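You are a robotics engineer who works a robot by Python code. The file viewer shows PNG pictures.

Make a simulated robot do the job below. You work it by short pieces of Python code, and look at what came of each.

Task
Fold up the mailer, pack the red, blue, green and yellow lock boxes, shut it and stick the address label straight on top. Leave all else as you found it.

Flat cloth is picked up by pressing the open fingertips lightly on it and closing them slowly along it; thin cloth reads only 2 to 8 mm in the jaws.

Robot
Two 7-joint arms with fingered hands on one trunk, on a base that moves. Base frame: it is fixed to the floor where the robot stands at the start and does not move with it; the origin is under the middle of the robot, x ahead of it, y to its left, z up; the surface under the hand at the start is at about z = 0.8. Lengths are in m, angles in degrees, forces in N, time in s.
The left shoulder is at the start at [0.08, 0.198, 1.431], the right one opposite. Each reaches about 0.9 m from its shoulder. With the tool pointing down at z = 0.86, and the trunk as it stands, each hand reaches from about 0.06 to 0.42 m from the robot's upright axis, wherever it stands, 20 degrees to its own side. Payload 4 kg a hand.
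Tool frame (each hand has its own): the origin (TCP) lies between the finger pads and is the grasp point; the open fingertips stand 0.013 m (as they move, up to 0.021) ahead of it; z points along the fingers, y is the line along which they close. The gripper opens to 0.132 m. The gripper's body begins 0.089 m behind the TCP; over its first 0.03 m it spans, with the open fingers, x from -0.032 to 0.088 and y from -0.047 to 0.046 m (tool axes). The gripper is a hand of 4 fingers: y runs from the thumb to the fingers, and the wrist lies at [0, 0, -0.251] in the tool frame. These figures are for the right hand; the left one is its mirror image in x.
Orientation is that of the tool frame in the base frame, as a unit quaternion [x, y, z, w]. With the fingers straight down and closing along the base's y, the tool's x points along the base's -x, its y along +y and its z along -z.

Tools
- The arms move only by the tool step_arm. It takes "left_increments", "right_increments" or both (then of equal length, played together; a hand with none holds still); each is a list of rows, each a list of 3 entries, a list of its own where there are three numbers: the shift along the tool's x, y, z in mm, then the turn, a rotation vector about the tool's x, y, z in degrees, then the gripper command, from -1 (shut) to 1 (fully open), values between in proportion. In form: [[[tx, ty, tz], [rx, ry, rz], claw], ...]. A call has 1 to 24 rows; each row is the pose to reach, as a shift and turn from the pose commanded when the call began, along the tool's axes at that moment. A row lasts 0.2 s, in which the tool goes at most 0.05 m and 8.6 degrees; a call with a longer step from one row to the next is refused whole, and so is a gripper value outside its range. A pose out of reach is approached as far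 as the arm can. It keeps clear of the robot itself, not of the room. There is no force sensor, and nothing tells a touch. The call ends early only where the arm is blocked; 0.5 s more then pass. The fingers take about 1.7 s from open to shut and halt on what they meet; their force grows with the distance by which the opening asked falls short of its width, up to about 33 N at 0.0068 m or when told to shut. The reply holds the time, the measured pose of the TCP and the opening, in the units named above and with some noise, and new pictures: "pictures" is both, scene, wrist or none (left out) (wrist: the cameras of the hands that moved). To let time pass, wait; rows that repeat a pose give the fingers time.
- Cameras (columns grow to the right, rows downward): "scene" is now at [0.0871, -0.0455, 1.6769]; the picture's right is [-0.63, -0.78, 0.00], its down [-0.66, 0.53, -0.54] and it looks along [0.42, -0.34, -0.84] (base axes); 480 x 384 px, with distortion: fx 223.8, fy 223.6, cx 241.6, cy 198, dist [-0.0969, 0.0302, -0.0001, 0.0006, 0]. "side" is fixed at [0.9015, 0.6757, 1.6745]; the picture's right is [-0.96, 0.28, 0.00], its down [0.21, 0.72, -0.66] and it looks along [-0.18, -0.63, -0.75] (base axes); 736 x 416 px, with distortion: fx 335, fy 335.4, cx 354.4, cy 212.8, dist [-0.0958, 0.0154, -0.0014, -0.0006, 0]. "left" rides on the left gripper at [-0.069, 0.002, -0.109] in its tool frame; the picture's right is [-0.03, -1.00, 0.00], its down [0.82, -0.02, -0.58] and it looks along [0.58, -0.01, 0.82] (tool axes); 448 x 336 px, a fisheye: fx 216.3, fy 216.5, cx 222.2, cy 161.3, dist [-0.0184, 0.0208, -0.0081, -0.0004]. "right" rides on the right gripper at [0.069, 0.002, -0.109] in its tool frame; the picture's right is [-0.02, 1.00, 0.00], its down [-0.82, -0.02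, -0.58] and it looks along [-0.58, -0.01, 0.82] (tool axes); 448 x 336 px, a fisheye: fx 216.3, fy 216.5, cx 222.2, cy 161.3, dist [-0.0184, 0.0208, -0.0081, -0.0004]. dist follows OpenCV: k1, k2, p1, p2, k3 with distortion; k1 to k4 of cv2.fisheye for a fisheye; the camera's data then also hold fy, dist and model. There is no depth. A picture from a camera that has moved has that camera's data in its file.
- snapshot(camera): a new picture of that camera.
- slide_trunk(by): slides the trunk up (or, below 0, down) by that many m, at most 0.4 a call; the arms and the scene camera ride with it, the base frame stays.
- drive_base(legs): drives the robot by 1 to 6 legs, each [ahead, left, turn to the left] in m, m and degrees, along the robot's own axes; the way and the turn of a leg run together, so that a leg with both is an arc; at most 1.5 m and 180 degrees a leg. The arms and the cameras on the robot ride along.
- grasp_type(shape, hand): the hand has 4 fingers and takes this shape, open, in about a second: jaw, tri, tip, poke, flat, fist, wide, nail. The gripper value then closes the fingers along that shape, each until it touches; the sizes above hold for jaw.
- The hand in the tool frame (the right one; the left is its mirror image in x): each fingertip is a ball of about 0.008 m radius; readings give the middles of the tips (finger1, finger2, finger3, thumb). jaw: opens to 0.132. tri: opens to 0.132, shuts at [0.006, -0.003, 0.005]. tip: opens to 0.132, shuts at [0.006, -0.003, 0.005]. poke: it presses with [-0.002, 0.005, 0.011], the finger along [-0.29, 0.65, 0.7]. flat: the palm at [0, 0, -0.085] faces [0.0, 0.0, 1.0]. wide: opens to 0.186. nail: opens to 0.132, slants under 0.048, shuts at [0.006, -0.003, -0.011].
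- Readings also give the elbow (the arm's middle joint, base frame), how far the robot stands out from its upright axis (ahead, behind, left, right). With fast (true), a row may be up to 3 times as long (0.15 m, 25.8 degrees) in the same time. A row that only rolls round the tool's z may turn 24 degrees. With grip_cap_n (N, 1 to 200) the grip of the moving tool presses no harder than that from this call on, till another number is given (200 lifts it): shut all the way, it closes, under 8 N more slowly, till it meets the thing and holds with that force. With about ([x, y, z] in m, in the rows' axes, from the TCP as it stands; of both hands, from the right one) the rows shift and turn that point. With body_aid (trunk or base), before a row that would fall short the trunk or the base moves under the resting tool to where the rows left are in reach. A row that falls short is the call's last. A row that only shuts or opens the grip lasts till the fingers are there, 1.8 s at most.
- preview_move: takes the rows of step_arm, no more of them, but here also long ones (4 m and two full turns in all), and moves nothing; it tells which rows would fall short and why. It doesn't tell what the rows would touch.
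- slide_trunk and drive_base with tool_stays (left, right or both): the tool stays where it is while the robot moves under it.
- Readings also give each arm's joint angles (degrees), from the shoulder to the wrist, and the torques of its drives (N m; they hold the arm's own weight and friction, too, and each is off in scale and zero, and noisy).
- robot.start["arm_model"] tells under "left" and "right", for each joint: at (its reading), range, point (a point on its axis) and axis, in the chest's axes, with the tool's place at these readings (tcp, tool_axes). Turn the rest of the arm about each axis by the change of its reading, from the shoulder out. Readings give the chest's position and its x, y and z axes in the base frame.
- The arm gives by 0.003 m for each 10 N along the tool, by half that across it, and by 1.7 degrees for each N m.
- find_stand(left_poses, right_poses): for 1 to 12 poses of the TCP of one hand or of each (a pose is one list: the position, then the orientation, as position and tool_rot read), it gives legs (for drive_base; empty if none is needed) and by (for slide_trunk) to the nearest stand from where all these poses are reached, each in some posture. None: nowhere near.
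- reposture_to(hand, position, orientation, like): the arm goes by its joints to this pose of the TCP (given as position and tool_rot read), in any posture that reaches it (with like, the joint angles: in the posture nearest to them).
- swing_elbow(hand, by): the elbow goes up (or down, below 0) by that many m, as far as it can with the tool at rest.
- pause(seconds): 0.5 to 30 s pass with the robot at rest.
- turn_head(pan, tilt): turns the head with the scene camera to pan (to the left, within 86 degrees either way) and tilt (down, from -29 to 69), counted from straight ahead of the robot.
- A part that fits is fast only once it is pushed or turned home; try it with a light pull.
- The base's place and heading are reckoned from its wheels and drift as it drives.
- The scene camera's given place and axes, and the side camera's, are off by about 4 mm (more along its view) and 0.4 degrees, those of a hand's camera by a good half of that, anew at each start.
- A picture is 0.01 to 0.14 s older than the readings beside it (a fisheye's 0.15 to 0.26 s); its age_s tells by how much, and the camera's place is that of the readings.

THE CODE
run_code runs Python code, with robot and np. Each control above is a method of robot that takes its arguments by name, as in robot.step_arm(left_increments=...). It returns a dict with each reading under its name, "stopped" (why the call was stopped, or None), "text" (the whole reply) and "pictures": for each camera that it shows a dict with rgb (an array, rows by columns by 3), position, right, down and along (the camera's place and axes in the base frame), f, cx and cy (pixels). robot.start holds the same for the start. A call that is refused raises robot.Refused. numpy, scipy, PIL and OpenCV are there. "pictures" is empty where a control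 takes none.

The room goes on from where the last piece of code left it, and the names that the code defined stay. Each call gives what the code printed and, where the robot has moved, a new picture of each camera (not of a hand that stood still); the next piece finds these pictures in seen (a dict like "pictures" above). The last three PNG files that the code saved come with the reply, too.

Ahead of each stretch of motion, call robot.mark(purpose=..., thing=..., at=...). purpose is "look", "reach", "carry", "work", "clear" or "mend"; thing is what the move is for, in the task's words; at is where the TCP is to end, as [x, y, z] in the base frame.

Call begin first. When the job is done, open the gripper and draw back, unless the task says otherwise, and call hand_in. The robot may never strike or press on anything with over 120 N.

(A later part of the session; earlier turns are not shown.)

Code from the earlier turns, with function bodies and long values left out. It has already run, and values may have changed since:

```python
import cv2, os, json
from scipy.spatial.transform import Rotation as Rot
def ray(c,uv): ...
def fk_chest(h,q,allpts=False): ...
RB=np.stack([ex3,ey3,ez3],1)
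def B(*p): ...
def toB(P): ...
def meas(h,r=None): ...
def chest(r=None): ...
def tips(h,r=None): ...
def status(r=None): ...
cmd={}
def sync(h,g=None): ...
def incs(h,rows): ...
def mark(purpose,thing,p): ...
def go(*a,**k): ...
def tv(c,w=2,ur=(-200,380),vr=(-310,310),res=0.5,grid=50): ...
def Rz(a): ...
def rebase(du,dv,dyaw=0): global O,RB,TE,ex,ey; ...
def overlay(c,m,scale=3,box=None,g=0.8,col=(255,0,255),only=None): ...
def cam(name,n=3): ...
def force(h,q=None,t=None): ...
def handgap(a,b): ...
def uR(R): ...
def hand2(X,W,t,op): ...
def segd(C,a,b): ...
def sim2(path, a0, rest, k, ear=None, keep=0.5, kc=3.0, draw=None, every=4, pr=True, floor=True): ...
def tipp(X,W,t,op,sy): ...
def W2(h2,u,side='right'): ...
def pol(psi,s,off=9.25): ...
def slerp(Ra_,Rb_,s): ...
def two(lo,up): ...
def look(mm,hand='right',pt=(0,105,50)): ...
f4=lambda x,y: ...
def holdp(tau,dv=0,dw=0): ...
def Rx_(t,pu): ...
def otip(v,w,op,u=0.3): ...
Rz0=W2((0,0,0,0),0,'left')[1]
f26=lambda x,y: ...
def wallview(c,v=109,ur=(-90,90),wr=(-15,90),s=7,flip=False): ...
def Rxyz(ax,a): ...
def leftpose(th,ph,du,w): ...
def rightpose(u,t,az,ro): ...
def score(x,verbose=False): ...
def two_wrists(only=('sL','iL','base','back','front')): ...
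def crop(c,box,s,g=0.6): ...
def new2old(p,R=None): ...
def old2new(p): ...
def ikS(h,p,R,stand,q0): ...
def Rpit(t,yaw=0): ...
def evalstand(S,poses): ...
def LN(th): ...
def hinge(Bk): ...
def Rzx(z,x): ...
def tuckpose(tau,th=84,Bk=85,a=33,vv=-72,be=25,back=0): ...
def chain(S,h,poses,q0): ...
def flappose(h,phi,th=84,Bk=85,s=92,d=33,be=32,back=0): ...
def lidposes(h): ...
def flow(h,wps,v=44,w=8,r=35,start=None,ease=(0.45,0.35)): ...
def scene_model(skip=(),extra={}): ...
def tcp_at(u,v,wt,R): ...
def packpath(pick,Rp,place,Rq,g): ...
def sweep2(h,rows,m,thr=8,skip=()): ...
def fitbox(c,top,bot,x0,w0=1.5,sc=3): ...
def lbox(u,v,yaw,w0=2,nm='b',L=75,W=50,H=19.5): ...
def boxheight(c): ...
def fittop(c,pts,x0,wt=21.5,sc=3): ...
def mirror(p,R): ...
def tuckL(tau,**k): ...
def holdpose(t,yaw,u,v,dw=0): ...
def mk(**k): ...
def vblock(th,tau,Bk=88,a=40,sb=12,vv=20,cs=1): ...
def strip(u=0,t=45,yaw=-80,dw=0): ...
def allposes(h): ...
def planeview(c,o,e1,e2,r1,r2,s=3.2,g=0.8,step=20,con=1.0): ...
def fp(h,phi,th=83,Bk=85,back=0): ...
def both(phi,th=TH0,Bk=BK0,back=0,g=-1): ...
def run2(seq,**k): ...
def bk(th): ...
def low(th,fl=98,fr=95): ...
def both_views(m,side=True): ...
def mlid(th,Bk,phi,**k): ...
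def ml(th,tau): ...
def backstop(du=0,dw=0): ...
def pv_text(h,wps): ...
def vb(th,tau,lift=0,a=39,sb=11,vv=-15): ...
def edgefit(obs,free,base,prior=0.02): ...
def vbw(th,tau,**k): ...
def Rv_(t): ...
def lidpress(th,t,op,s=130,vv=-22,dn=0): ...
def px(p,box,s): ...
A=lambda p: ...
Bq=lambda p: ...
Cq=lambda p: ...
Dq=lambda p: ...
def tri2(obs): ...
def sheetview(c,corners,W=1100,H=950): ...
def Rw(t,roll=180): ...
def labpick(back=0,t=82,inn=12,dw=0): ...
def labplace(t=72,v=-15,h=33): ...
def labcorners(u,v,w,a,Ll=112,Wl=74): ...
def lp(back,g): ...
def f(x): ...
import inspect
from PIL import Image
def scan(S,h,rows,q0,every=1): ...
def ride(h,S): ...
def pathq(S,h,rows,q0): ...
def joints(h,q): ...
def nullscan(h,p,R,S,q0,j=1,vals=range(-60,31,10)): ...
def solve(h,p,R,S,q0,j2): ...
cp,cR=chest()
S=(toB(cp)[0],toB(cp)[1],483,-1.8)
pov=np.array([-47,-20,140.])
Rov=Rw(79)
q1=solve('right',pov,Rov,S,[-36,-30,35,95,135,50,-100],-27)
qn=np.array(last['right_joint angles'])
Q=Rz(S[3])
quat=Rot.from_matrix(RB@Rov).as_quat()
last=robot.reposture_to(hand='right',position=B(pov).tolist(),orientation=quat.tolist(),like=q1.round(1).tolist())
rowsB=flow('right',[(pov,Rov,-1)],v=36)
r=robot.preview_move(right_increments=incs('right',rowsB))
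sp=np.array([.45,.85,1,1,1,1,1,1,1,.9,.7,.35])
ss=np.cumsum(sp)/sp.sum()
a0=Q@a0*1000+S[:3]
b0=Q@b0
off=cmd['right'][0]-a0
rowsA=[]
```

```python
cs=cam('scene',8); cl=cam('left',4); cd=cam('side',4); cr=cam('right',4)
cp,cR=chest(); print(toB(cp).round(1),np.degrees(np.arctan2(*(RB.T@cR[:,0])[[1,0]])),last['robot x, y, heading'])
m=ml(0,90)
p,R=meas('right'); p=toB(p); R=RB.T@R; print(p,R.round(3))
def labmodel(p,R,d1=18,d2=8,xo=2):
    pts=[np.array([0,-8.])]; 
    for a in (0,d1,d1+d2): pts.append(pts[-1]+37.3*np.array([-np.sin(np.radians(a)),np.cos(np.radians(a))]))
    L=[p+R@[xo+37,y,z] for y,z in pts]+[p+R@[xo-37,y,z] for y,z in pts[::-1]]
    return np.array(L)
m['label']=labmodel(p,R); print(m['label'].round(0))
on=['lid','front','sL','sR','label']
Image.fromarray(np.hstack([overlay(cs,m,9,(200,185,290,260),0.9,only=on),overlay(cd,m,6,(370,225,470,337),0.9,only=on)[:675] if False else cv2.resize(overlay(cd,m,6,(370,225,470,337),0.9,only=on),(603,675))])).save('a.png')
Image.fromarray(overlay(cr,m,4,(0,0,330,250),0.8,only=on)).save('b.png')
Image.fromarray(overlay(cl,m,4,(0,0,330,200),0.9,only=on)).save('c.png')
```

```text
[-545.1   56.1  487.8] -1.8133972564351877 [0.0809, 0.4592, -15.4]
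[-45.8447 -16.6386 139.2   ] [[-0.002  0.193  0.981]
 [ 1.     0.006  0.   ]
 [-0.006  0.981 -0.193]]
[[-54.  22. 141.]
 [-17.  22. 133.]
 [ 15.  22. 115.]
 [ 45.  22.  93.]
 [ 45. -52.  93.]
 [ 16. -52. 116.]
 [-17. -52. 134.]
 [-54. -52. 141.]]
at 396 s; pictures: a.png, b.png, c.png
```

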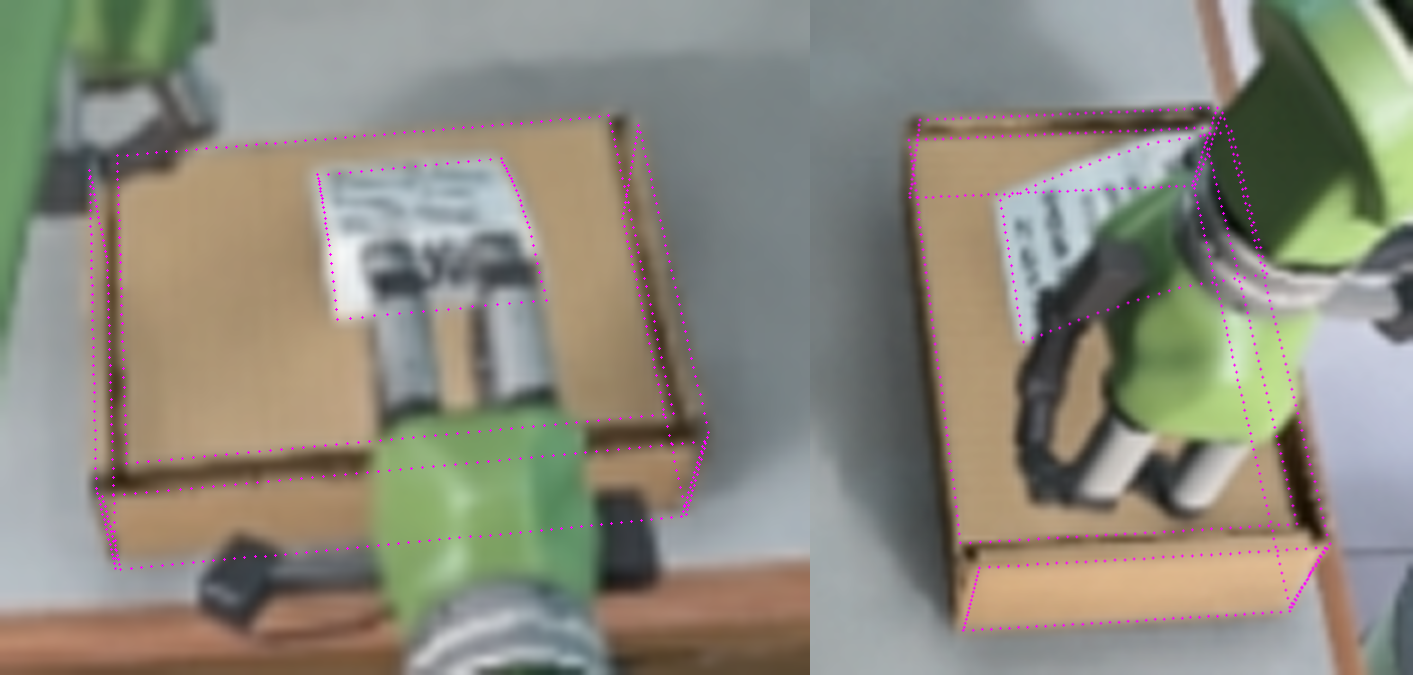

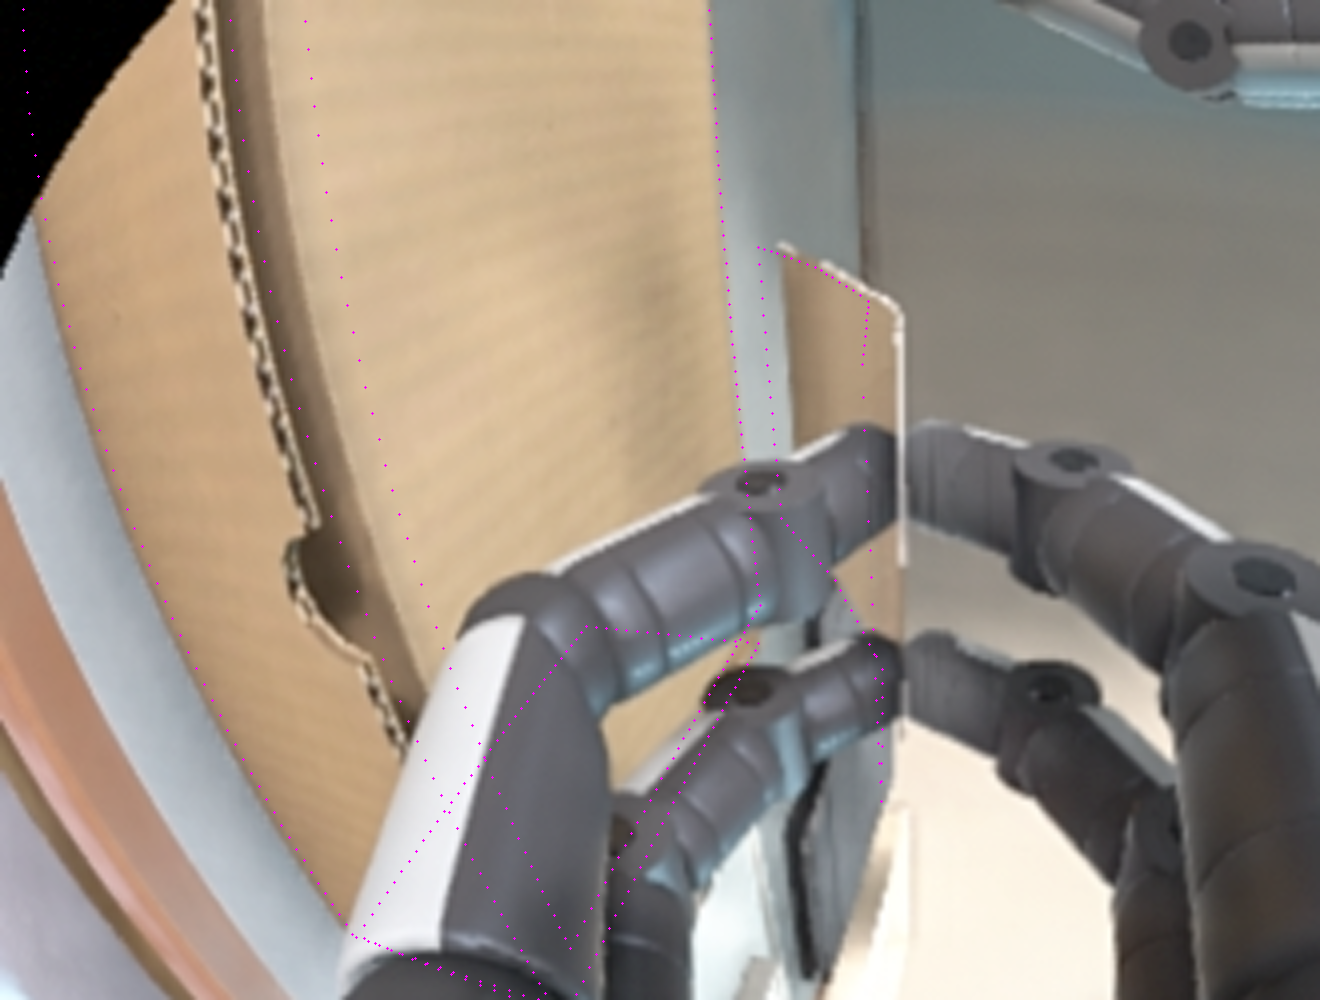

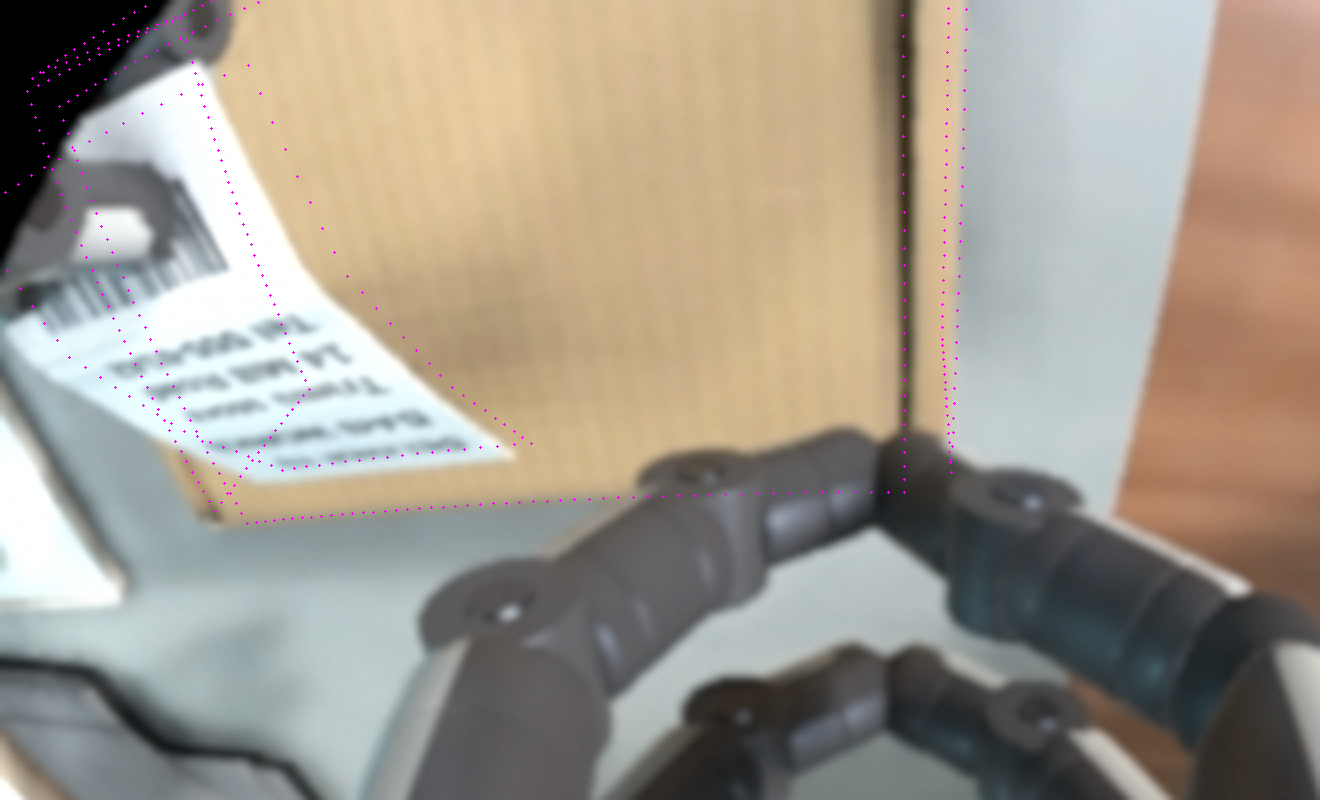

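```python
def onw(c,xy,w,sc=1,o=(0,0)):
    q=(np.array(xy,float)+0.5)/sc-0.5+o; d=RB.T@np.ravel(ray(c,q)); p0=toB(c['position']); return p0+d*(w-p0[2])/d[2]
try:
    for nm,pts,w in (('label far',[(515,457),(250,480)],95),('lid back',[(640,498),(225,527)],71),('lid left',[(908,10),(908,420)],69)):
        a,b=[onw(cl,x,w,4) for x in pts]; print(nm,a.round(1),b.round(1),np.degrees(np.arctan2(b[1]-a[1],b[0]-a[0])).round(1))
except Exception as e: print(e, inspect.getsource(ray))
Image.fromarray(np.hstack([tv(cl,95,(-80,110),(-130,130),0.35,25),tv(cl,70,(-80,110),(-130,130),0.35,25)])).save('a.png')
Image.fromarray(np.hstack([tv(cs,95,(-100,110),(-130,130),0.35,25),tv(cs,70,(-100,110),(-130,130),0.35,25)])).save('b.png')
Image.fromarray(np.hstack([tv(cr,70,(-100,110),(-130,130),0.35,25),tv(cd,95,(-100,110),(-130,130),0.35,25)])).save('c.png')
```

```text
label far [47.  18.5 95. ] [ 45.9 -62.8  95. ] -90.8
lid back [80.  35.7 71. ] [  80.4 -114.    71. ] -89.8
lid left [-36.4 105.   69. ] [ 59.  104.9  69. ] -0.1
at 396 s; pictures: a.png, b.png, c.png
```

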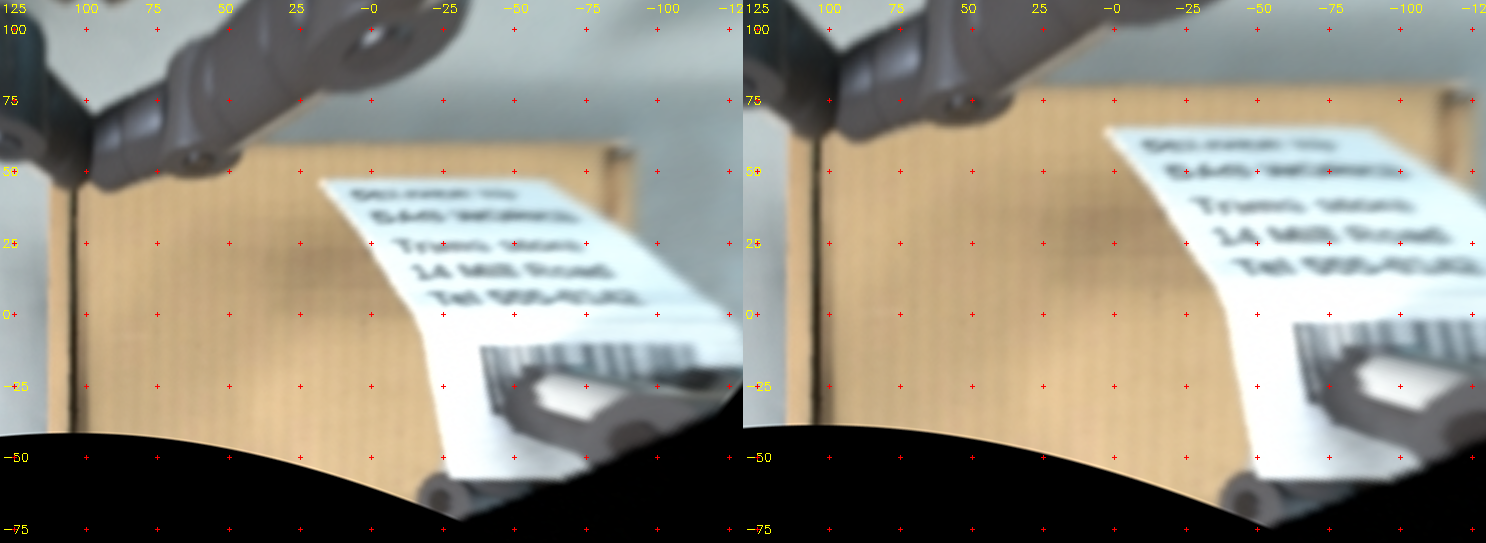

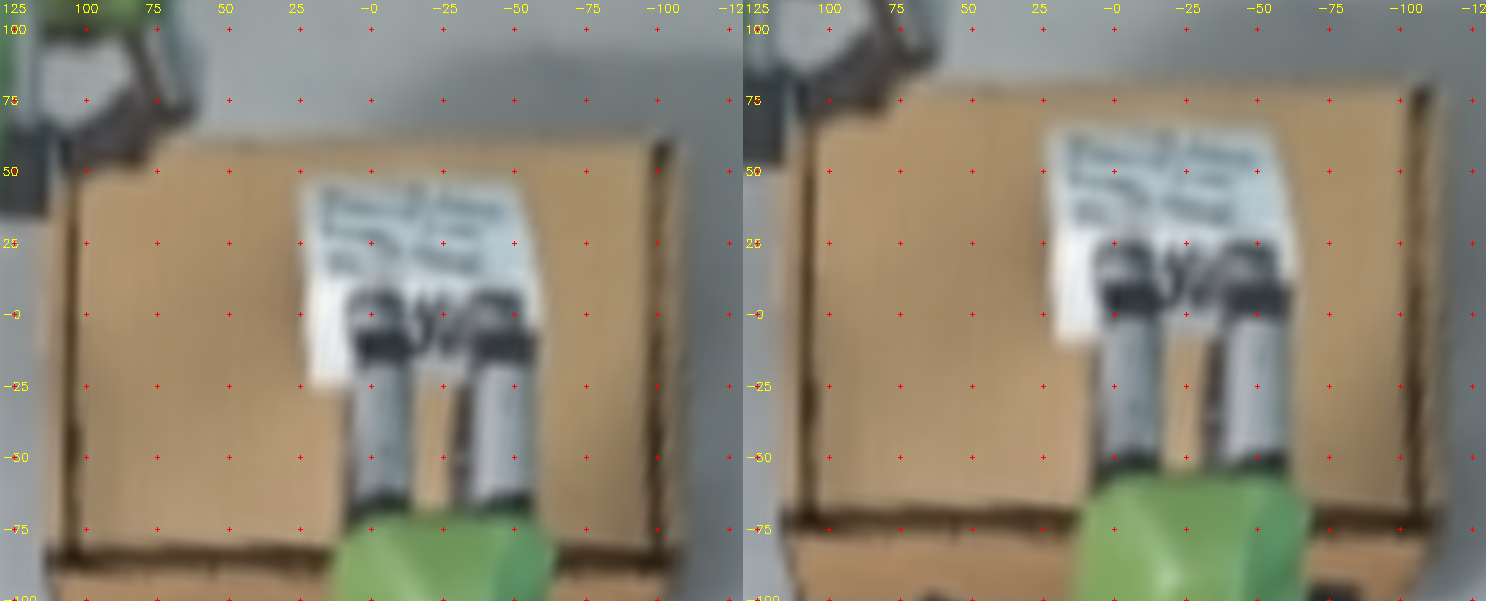

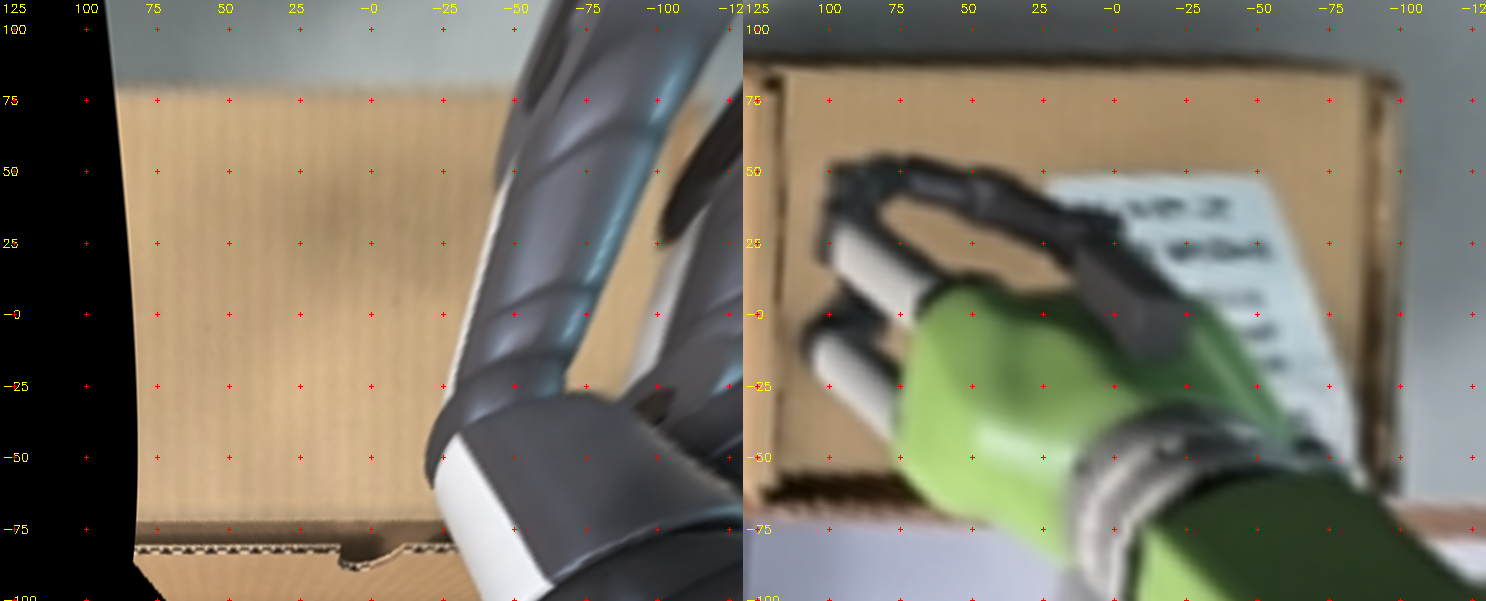

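```python
c0=toB(cr['position'])
def ontool(c,xy,x,sc=4):
    q=(np.array(xy,float)+0.5)/sc-0.5; d=R.T@RB.T@np.ravel(ray(c,q)); o=R.T@(toB(c['position'])-p); return o+d*(x-o[0])/d[0]
for x in (37,39,41):
    P=[ontool(cr,q,x) for q in ((903,565),(900,310),(825,265),(780,245))]
    print(x,[a[1:].round(1).tolist() for a in P],[round(np.linalg.norm(b-a),1) for a,b in zip(P[:-1],P[1:])])
# stereo with the left camera
def tri(obs):
    A=np.zeros((3,3));b=np.zeros(3)
    for c,xy,sc in obs:
        q=(np.array(xy,float)+0.5)/sc-0.5; d=RB.T@np.ravel(ray(c,q)); d/=np.linalg.norm(d); M=np.eye(3)-np.outer(d,d); A+=M; b+=M@toB(c['position'])
    return np.linalg.solve(A,b)
for n,a,b in (('near',(903,565),(200,65)),('kink',(900,310),(303,268)),('far',(780,245),(515,457))):
    X=tri([(cr,a,4),(cl,b,4)]); print(n,X.round(1),(R.T@(X-p)).round(1))
Image.fromarray(crop(cr,(170,45,250,160),10,0.8)).save('a.png')
```

```text
37 [[4.4, -54.5], [5.1, 30.3], [-10.5, 77.7], [-24.5, 112.8]] [np.float64(84.8), np.float64(49.9), np.float64(37.8)]
39 [[4.3, -58.0], [5.0, 21.6], [-9.6, 66.1], [-22.7, 99.0]] [np.float64(79.6), np.float64(46.8), np.float64(35.4)]
41 [[4.3, -61.5], [5.0, 12.9], [-8.7, 54.4], [-20.9, 85.2]] [np.float64(74.3), np.float64(43.7), np.float64(33.1)]
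near [-58.9   4.4 141.4] [ 21.1  -0.2 -13.2]
kink [-22.6  21.5 140. ] [38.1  5.5 22.6]
far [43.6 22.  99.2] [ 38.7 -21.8  95.5]
at 396 s; pictures: a.png
```

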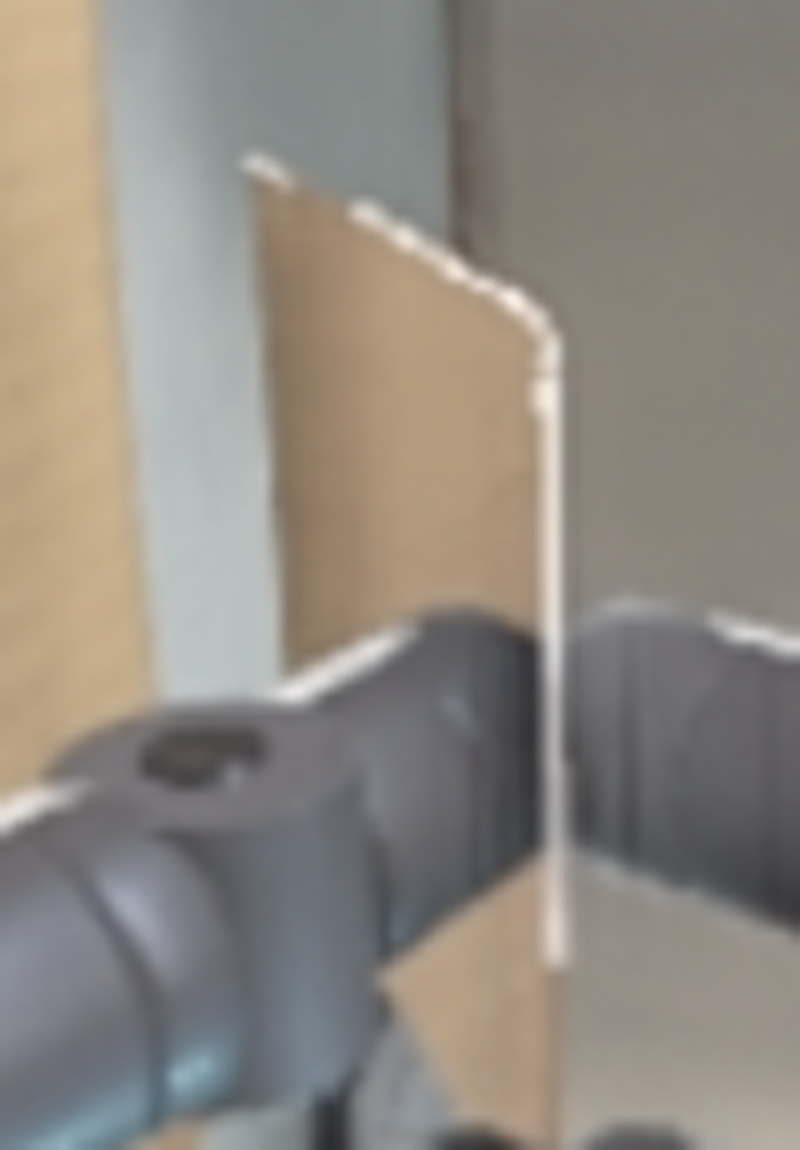

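```python
sync('right'); sync('left')
RL=Rz(-90)@Rz0
VL=-19
rR=flow('right',[([-29,VL,119],Rw(73),-1,10),([-35,VL,98.5],Rw(60),-1)],v=11,w=3.2,ease=(0.6,0.5))
rL=flow('left',[([44,10,125],Rz(-75)@Rz0,-1,25),([43,VL+2,98],RL,-1)],v=30,w=8.4,ease=(0.6,0.5))
print(len(rR),len(rL))
n=max(len(rR),len(rL)); rR2=rR+[rR[-1]]*(n-len(rR)); rL2=rL+[rL[-1]]*(n-len(rL))
for a,b in zip(rL2,rR2): print(a[0].round(0),b[0].round(0),round(np.degrees(np.arcsin(-b[1][2,2]))),handgap((a[0],a[1],0),(b[0],b[1],0)))
print(handgap(([43,VL+2,81],RL,0),(rR[-1][0],rR[-1][1],8)))
m=ml(0,90)
sweep2('right',[tuple(cmd['right'])]+rR,m,8)
print(robot.preview_move(left_increments=incs('left',rL2),right_increments=incs('right',rR2))['text'])
S=(-545,56,483,-1.8)
scan(S,'right',rR,last['right_joint angles'],2); scan(S,'left',rL+flow('left',[([-44,VL,80],RL,-1)],start=rL[-1]),last['left_joint angles'],2)
```

```text
8 12
[ 37.  96. 149.] [-42. -17. 135.] 12 (64, 'f-1+1_2', 'f+1+1_0')
[ 38.  86. 146.] [-36. -18. 127.] 15 (56, 'f-1+1_2', 'f+1+1_1')
[ 38.  75. 143.] [-31. -19. 119.] 17 (50, 'f-1+1_2', 'f+1+1_1')
[ 39.  65. 140.] [-31. -19. 114.] 20 (46, 'f-1+1_2', 'f+1+1_1')
[ 40.  55. 138.] [-32. -19. 109.] 23 (43, 'f-1+1_2', 'f+1+1_1')
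[ 41.  45. 135.] [-33. -19. 104.] 26 (40, 'f-1+1_2', 'f+1+1_1')
[ 42.  35. 132.] [-34. -19. 101.] 29 (38, 'f-1+1_2', 'f+1+1_1')
[ 43.  25. 129.] [-35. -19.  98.] 30 (37, 'f-1+1_2', 'f+1+1_1')
[ 44.  14. 126.] [-35. -19.  98.] 30 (35, 'f-1+1_1', 'f+1+1_1')
[ 44.   1. 116.] [-35. -19.  98.] 30 (29, 'f-1+1_1', 'f+1+1_1')
[ 43. -10. 105.] [-35. -19.  98.] 30 (24, 'f-1+1_1', 'f+1+1_1')
[ 43. -17.  98.] [-35. -19.  98.] 30 (21, 'f-1+1_2', 'f+1+1_1')
(14, 'f-1+1_2', 'f+1+1_0')
right [-33. -19. 104.] {'lid': (8, 'f+1-1_1'), 'tuck': (8, 'f+1-1_1')}
right [-34. -19. 103.] {'front': (8, 'f+1-1_1'), 'lid': (6, 'f+1-1_1'), 'tuck': (7, 'f+1-1_1')}
right [-34. -19. 101.] {'front': (7, 'f+1-1_1'), 'lid': (5, 'f+1-1_1'), 'tuck': (5, 'f+1-1_1')}
right [-35. -19. 100.] {'front': (6, 'f+1-1_1'), 'lid': (4, 'f+1-1_1'), 'tuck': (4, 'f+1-1_1')}
right [-35. -19.  98.] {'front': (5, 'f+1-1_1'), 'lid': (3, 'f+1-1_1'), 'tuck': (4, 'f+1-1_1')}
every row is in reach
left fingertips at the last pose, as now bent (base frame): [[0.634, 0.27, 0.893], [0.627, 0.234, 0.894], [0.637, 0.232, 0.894], [0.644, 0.267, 0.893]]
right fingertips at the last pose, as now bent (base frame): [[0.569, 0.282, 0.903], [0.56, 0.247, 0.902], [0.555, 0.249, 0.893], [0.564, 0.284, 0.893]]
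   ([-42.0, -17.0, 135.0], [-36, -43, 42, 97, 107, 45, -129], 4, np.float64(0.0))
   ([-31.0, -19.0, 119.0], [-33, -43, 46, 94, 116, 46, -137], 5, np.float64(0.0))
   ([-32.0, -19.0, 109.0], [-32, -44, 50, 92, 124, 51, -147], 5, np.float64(0.0))
   ([-34.0, -19.0, 101.0], [-31, -45, 53, 91, 129, 56, -154], 3, np.float64(0.0))
   ([37.0, 96.0, 149.0], [-17, 7, 55, 59, 49, -138, -27], 3, np.float64(0.0))
   ([38.0, 75.0, 143.0], [-18, 12, 51, 56, 52, -140, -40], 7, np.float64(0.0))
   ([40.0, 55.0, 138.0], [-20, 18, 46, 53, 55, -141, -53], 7, np.float64(0.0))
   ([42.0, 35.0, 132.0], [-21, 24, 40, 49, 56, -142, -66], 7, np.float64(0.0))
   ([44.0, 14.0, 126.0], [-23, 32, 33, 46, 56, -142, -81], 7, np.float64(0.0))
   ([43.0, -10.0, 105.0], [-26, 37, 25, 46, 52, -137, -97], 7, np.float64(0.0))
   ([27.0, -17.0, 95.0], [-27, 34, 26, 48, 52, -137, -99], 5, np.float64(0.0))
   ([-32.0, -19.0, 83.0], [-30, 18, 37, 56, 58, -145, -90], 6, np.float64(0.0))
at 396 s; pictures: scene, side
```

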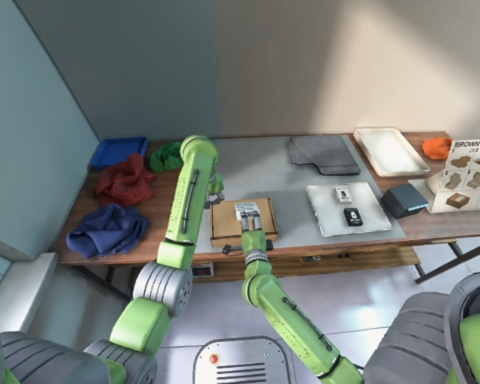

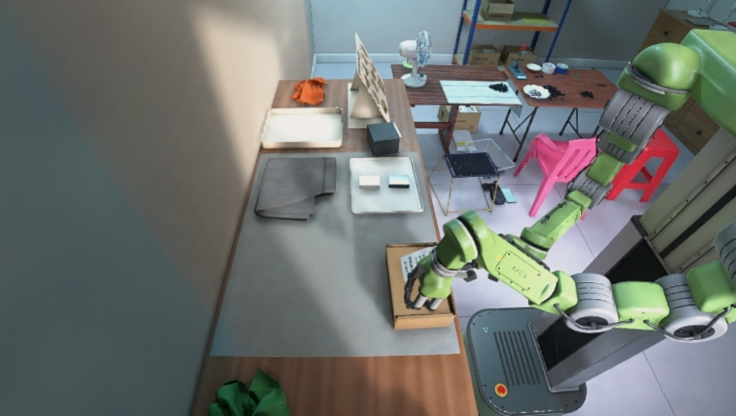

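```python
rR=flow('right',[([-29,VL,119],Rw(73),-1,10),([-35,VL,100],Rw(61),-1)],v=8.5,w=2.6,ease=(0.6,0.5))
print(len(rR))
mark('carry','address label',rR[-1][0])
go(left=rL,right=rR,v=50,w=8.6)
status(); print(force('right'),force('left'))
cs=cam('scene',6); cl=cam('left',4); cd=cam('side',4); cr=cam('right',4)
Image.fromarray(np.hstack([crop(cs,(200,180,290,260),8,0.9),cv2.resize(crop(cd,(370,225,470,337),6,0.9),(571,640))])).save('a.png')
Image.fromarray(overlay(cr,m,4,(0,0,330,250),0.8,only=['lid'])).save('b.png')
Image.fromarray(overlay(cl,m,3,None,0.9,only=['lid'])).save('c.png')
```

```text
9
left cmd [ 43. -17.  98.] err [-0.2  1.4 -1.2] [ 0.3 -0.2 -0.1] w 0.0 q [-26.4, 36.8, 24.2, 44.6, 48.9, -133.4, -102.9]
right cmd [-35. -19. 100.] err [-0.8 -0.8  1.6] [ 0.1 -0.3 -0. ] w 0.0 q [-31.8, -44.9, 53.8, 90.5, 128.9, 55.9, -153.1]
t 398.8 stopped None chest z 1.2875
left p [ 42.8 -15.6  96.8] z [ 0.004  0.005 -1.   ] y [-1.     0.003 -0.004] w 0.0 jaw q [-26.4, 36.8, 24.2, 44.6, 48.9, -133.4, -102.9] tq [-0.43, 18.79, 13.77, 6.81, -0.11, -0.16, 0.08]
right p [-35.8 -19.8 101.6] z [ 0.877  0.    -0.48 ] y [ 0.48  -0.002  0.877] w 0.0 jaw q [-31.8, -44.9, 53.8, 90.5, 128.9, 55.9, -153.1] tq [-0.18, 2.73, 9.49, 7.1, -0.5, -0.86, 0.08]
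(array([-1.5, -0.3,  0.5]), array([-0.04,  0.09, -0.07])) (array([ 0.9,  0. , -0.8]), array([-0.11,  0.12,  0.01]))
at 399 s; pictures: scene, right, left, side, a.png, b.png, c.png
```

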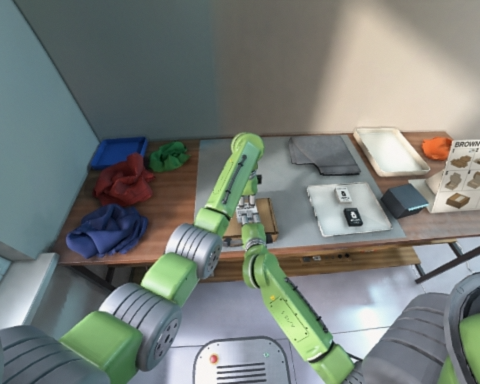

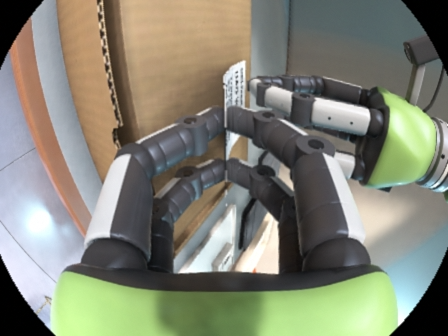

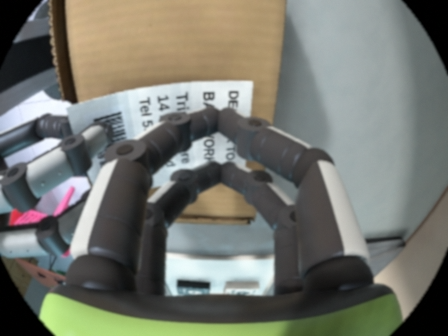

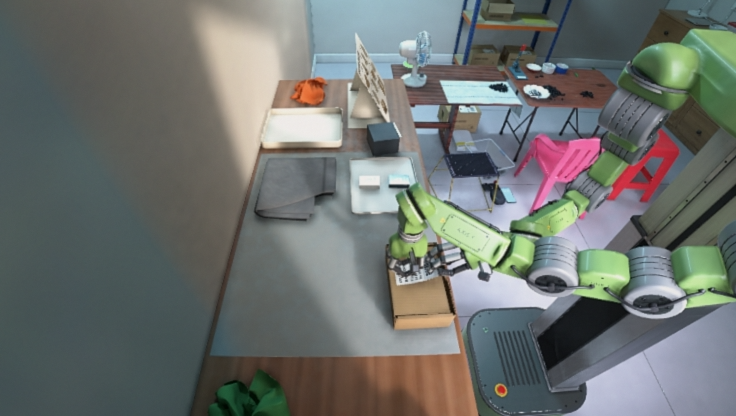

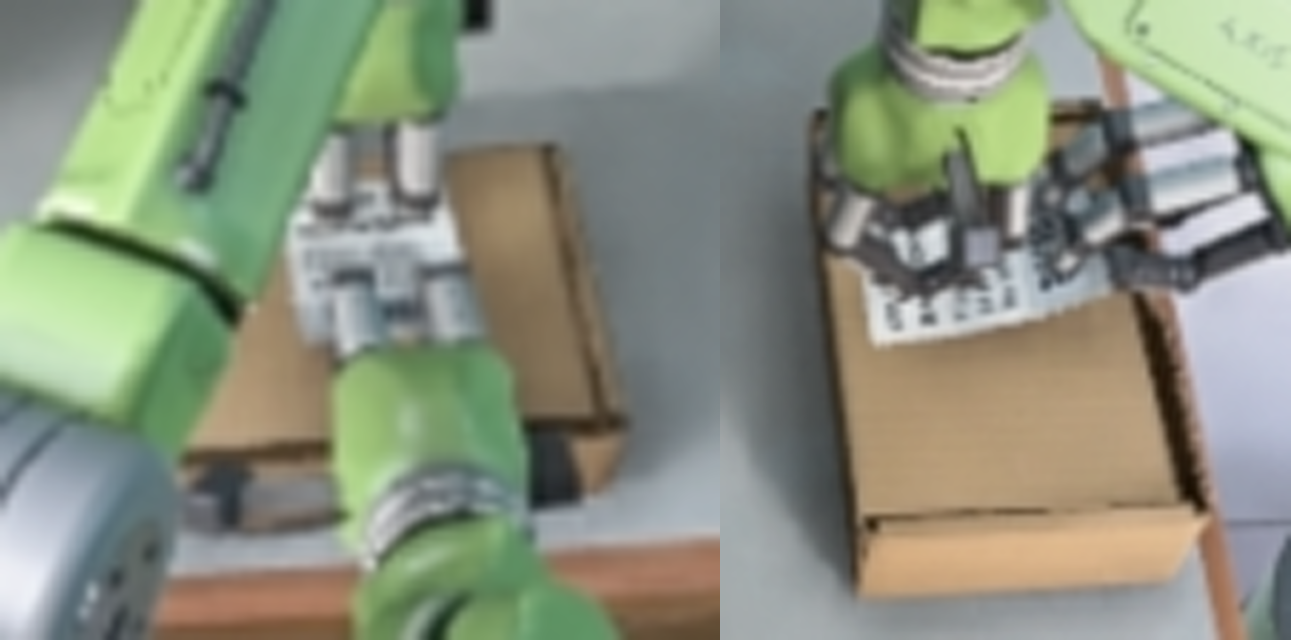

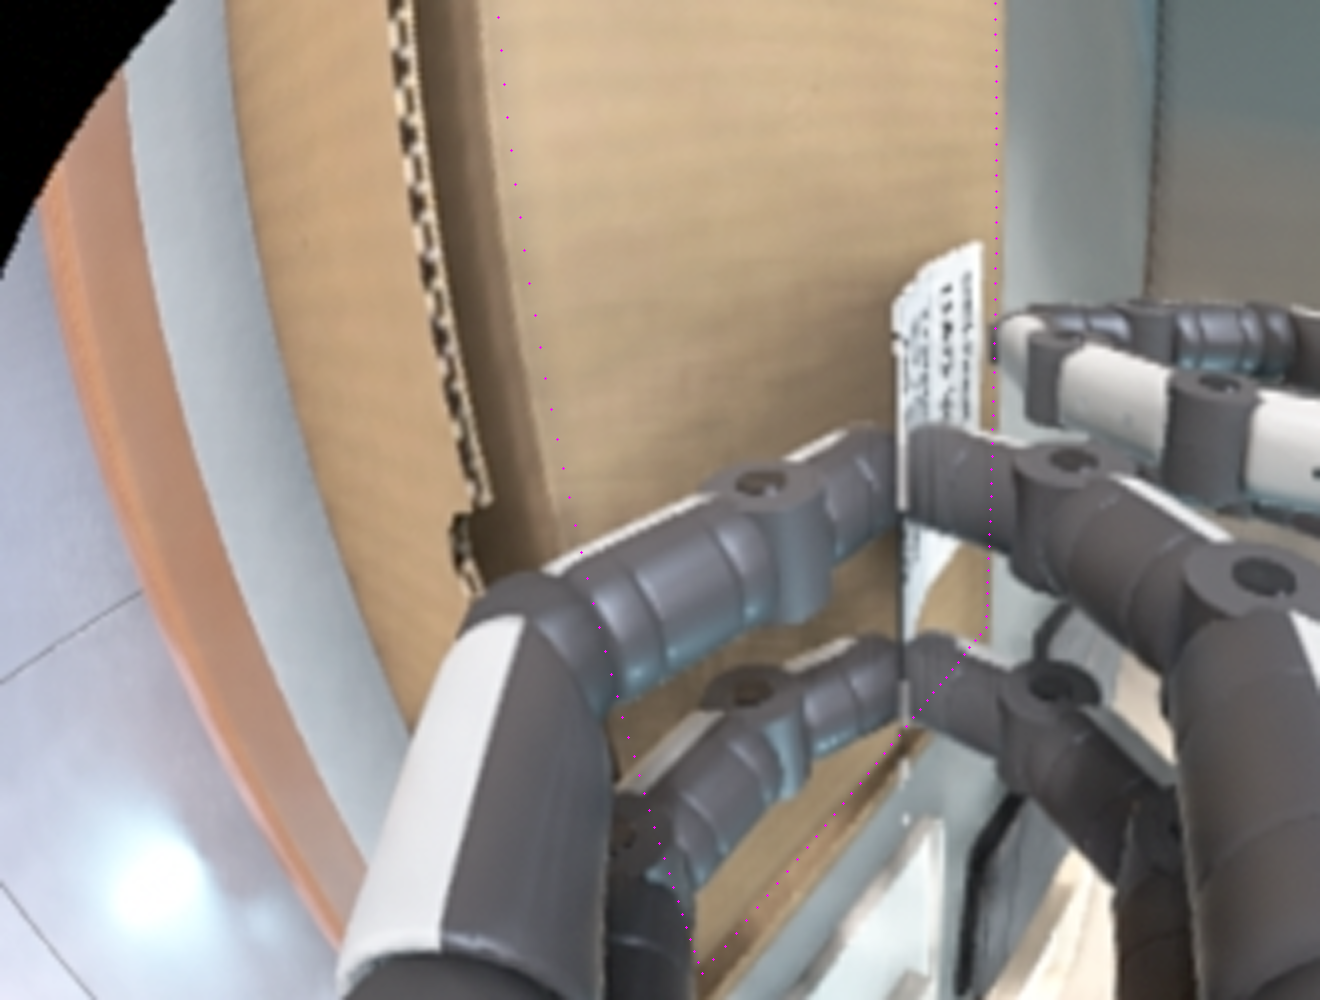

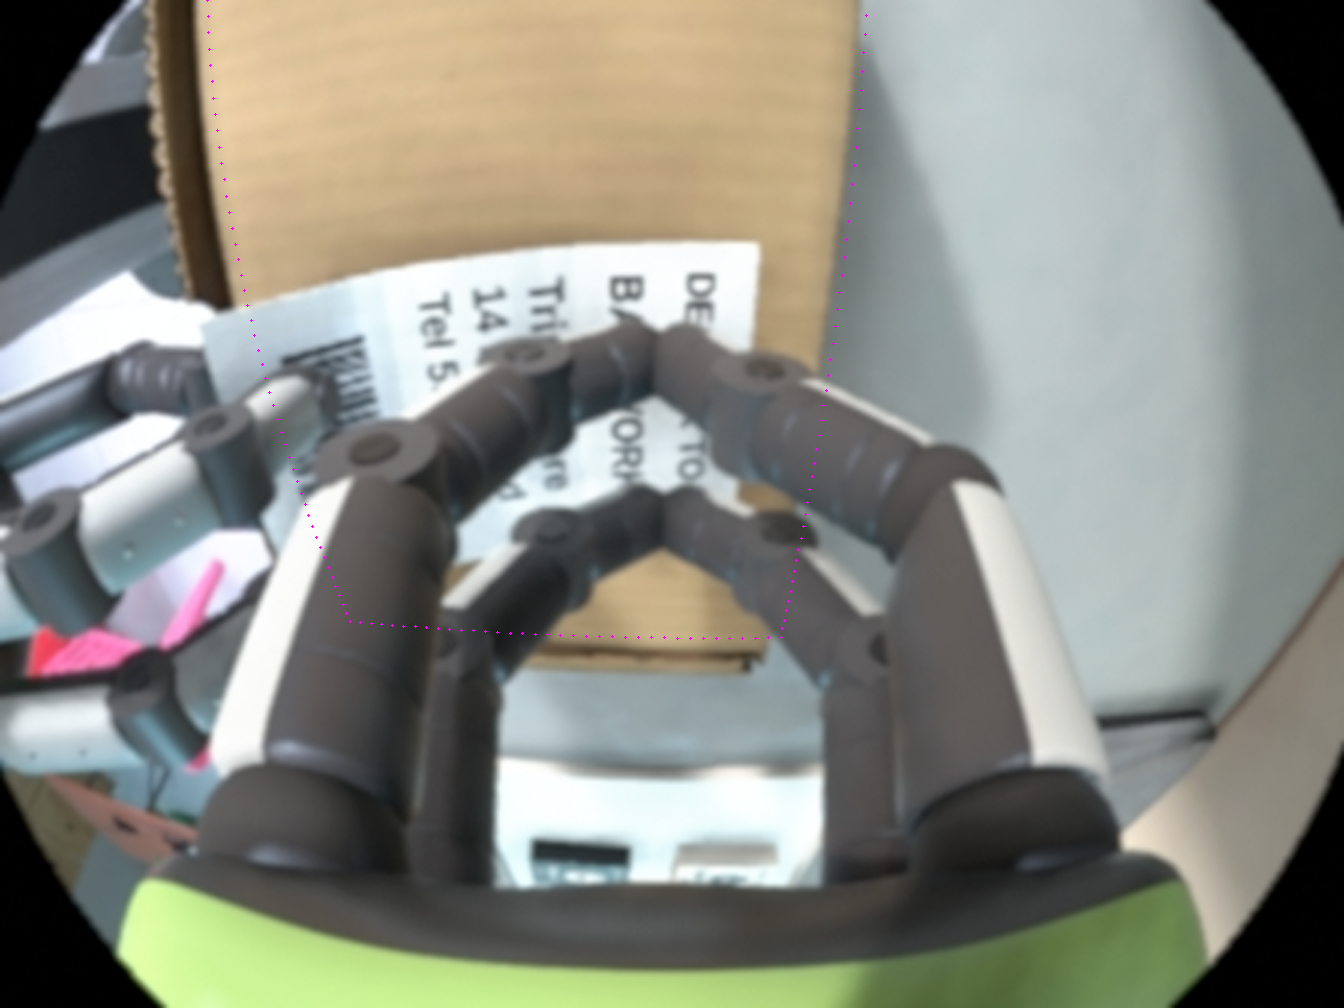

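```python
Image.fromarray(np.hstack([tv(cl,70.5,(-90,110),(-130,130),0.35,25),tv(cr,70.5,(-90,110),(-130,130),0.35,25)])).save('a.png')
for nm,c,sc,pts in (('label far L',cl,3,[(759,245),(752,335),(738,497)]),('lid back L',cl,3,[(858,20),(835,250),(822,350)]),('label far R',cr,4,[(981,243),(981,430)]),('lid back R',cr,4,[(1005,20),(1005,290)])):
    P=np.array([onw(c,x,71,sc) for x in pts]); k=np.polyfit(P[:,1],P[:,0],1); print(nm,P[:,:2].round(1).tolist(),'yaw',round(-np.degrees(np.arctan(k[0])),1))
print(tri([(cr,(981,243),4),(cl,(759,244),3)]))
```

```text
label far L [[61.1, 18.3], [61.1, -2.8], [61.4, -47.8]] yaw 0.2
lid back L [[78.5, 69.2], [77.9, 18.4], [77.8, -5.7]] yaw -0.6
label far R [[68.0, 16.9], [69.4, -33.8]] yaw 1.6
lid back R [[83.8, 74.9], [84.3, 1.8]] yaw 0.4
[60.6644 18.6263 73.9993]
at 399 s; pictures: a.png
```

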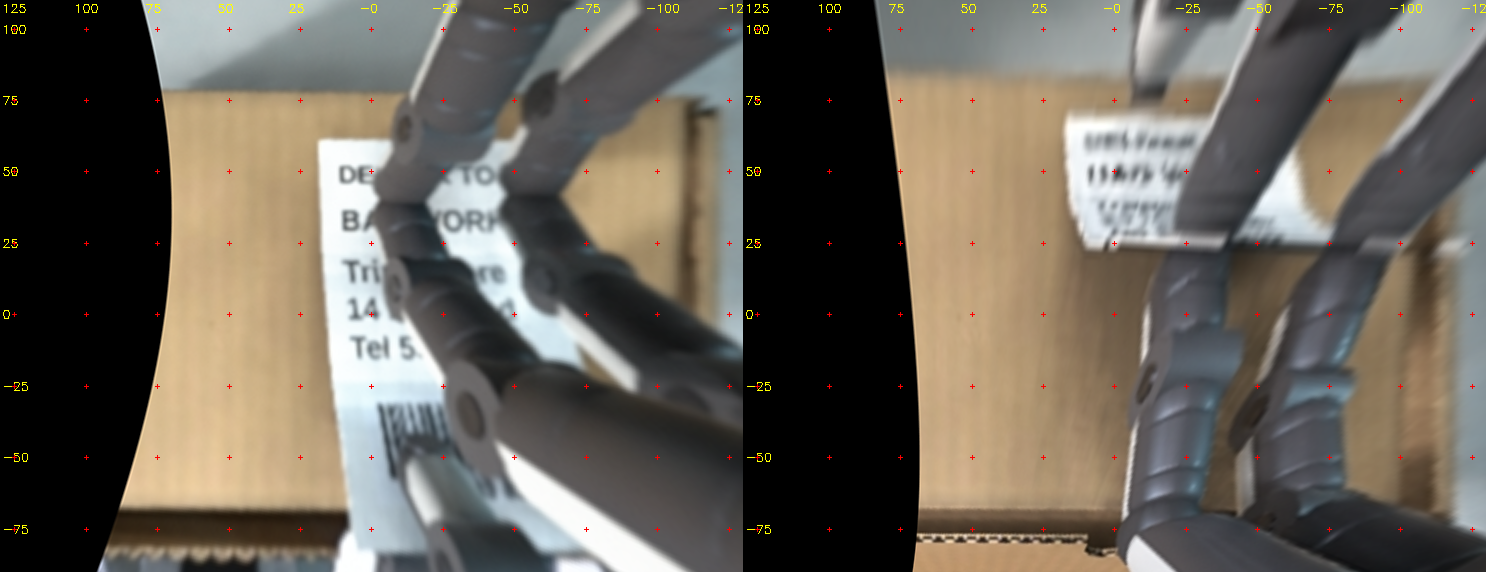

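```python
pp=np.array([43,-19.5,81.5])
mark('work','address label',pp)
go(left=[([43,-18.5,90],RL,-1),([43,-19.5,84.5],RL,-1),(pp,RL,-1)],v=50)
status(); print(force('right'),force('left')); print(tips('left'))
cl=cam('left',4); cr=cam('right',4)
Image.fromarray(overlay(cr,m,4,(0,0,330,250),0.8,only=['lid'])).save('b.png')
Image.fromarray(overlay(cl,m,3,None,0.9,only=['lid'])).save('c.png')
```

```text
left cmd [ 43.  -19.5  81.5] err [0.6 0.7 1.9] [ 0.3 -0.4 -0.1] w 0.0 q [-26.6, 37.7, 21.6, 44.2, 46.3, -129.6, -105.0]
t 399.7 stopped None chest z 1.2881
left p [ 43.6 -18.8  83.4] z [ 0.007  0.005 -1.   ] y [-1.     0.001 -0.007] w 0.0 jaw q [-26.6, 37.7, 21.6, 44.2, 46.3, -129.6, -105.0] tq [0.25, 16.91, 10.8, 4.99, -0.22, 0.24, 0.04]
right p [-36.  -19.6 101.4] z [ 0.877 -0.001 -0.481] y [ 0.481 -0.001  0.877] w 0.0 jaw q [-31.7, -44.7, 53.7, 90.3, 128.9, 55.8, -153.1] tq [-0.3, 3.18, 9.72, 7.39, -0.5, -0.72, 0.08]
(array([-0.5, -0.4, -0.5]), array([-0.03, -0.07,  0.01])) (array([-3.1,  1. ,  6.7]), array([-0.07, -0.05,  0.04]))
[[ 37.285   -0.6786  78.4498]
 [ 39.7433 -37.2852  79.1814]
 [ 49.4448 -36.894   79.0466]
 [ 47.778   -0.2948  79.6202]]
at 400 s; pictures: scene, left, side, b.png, c.png
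```

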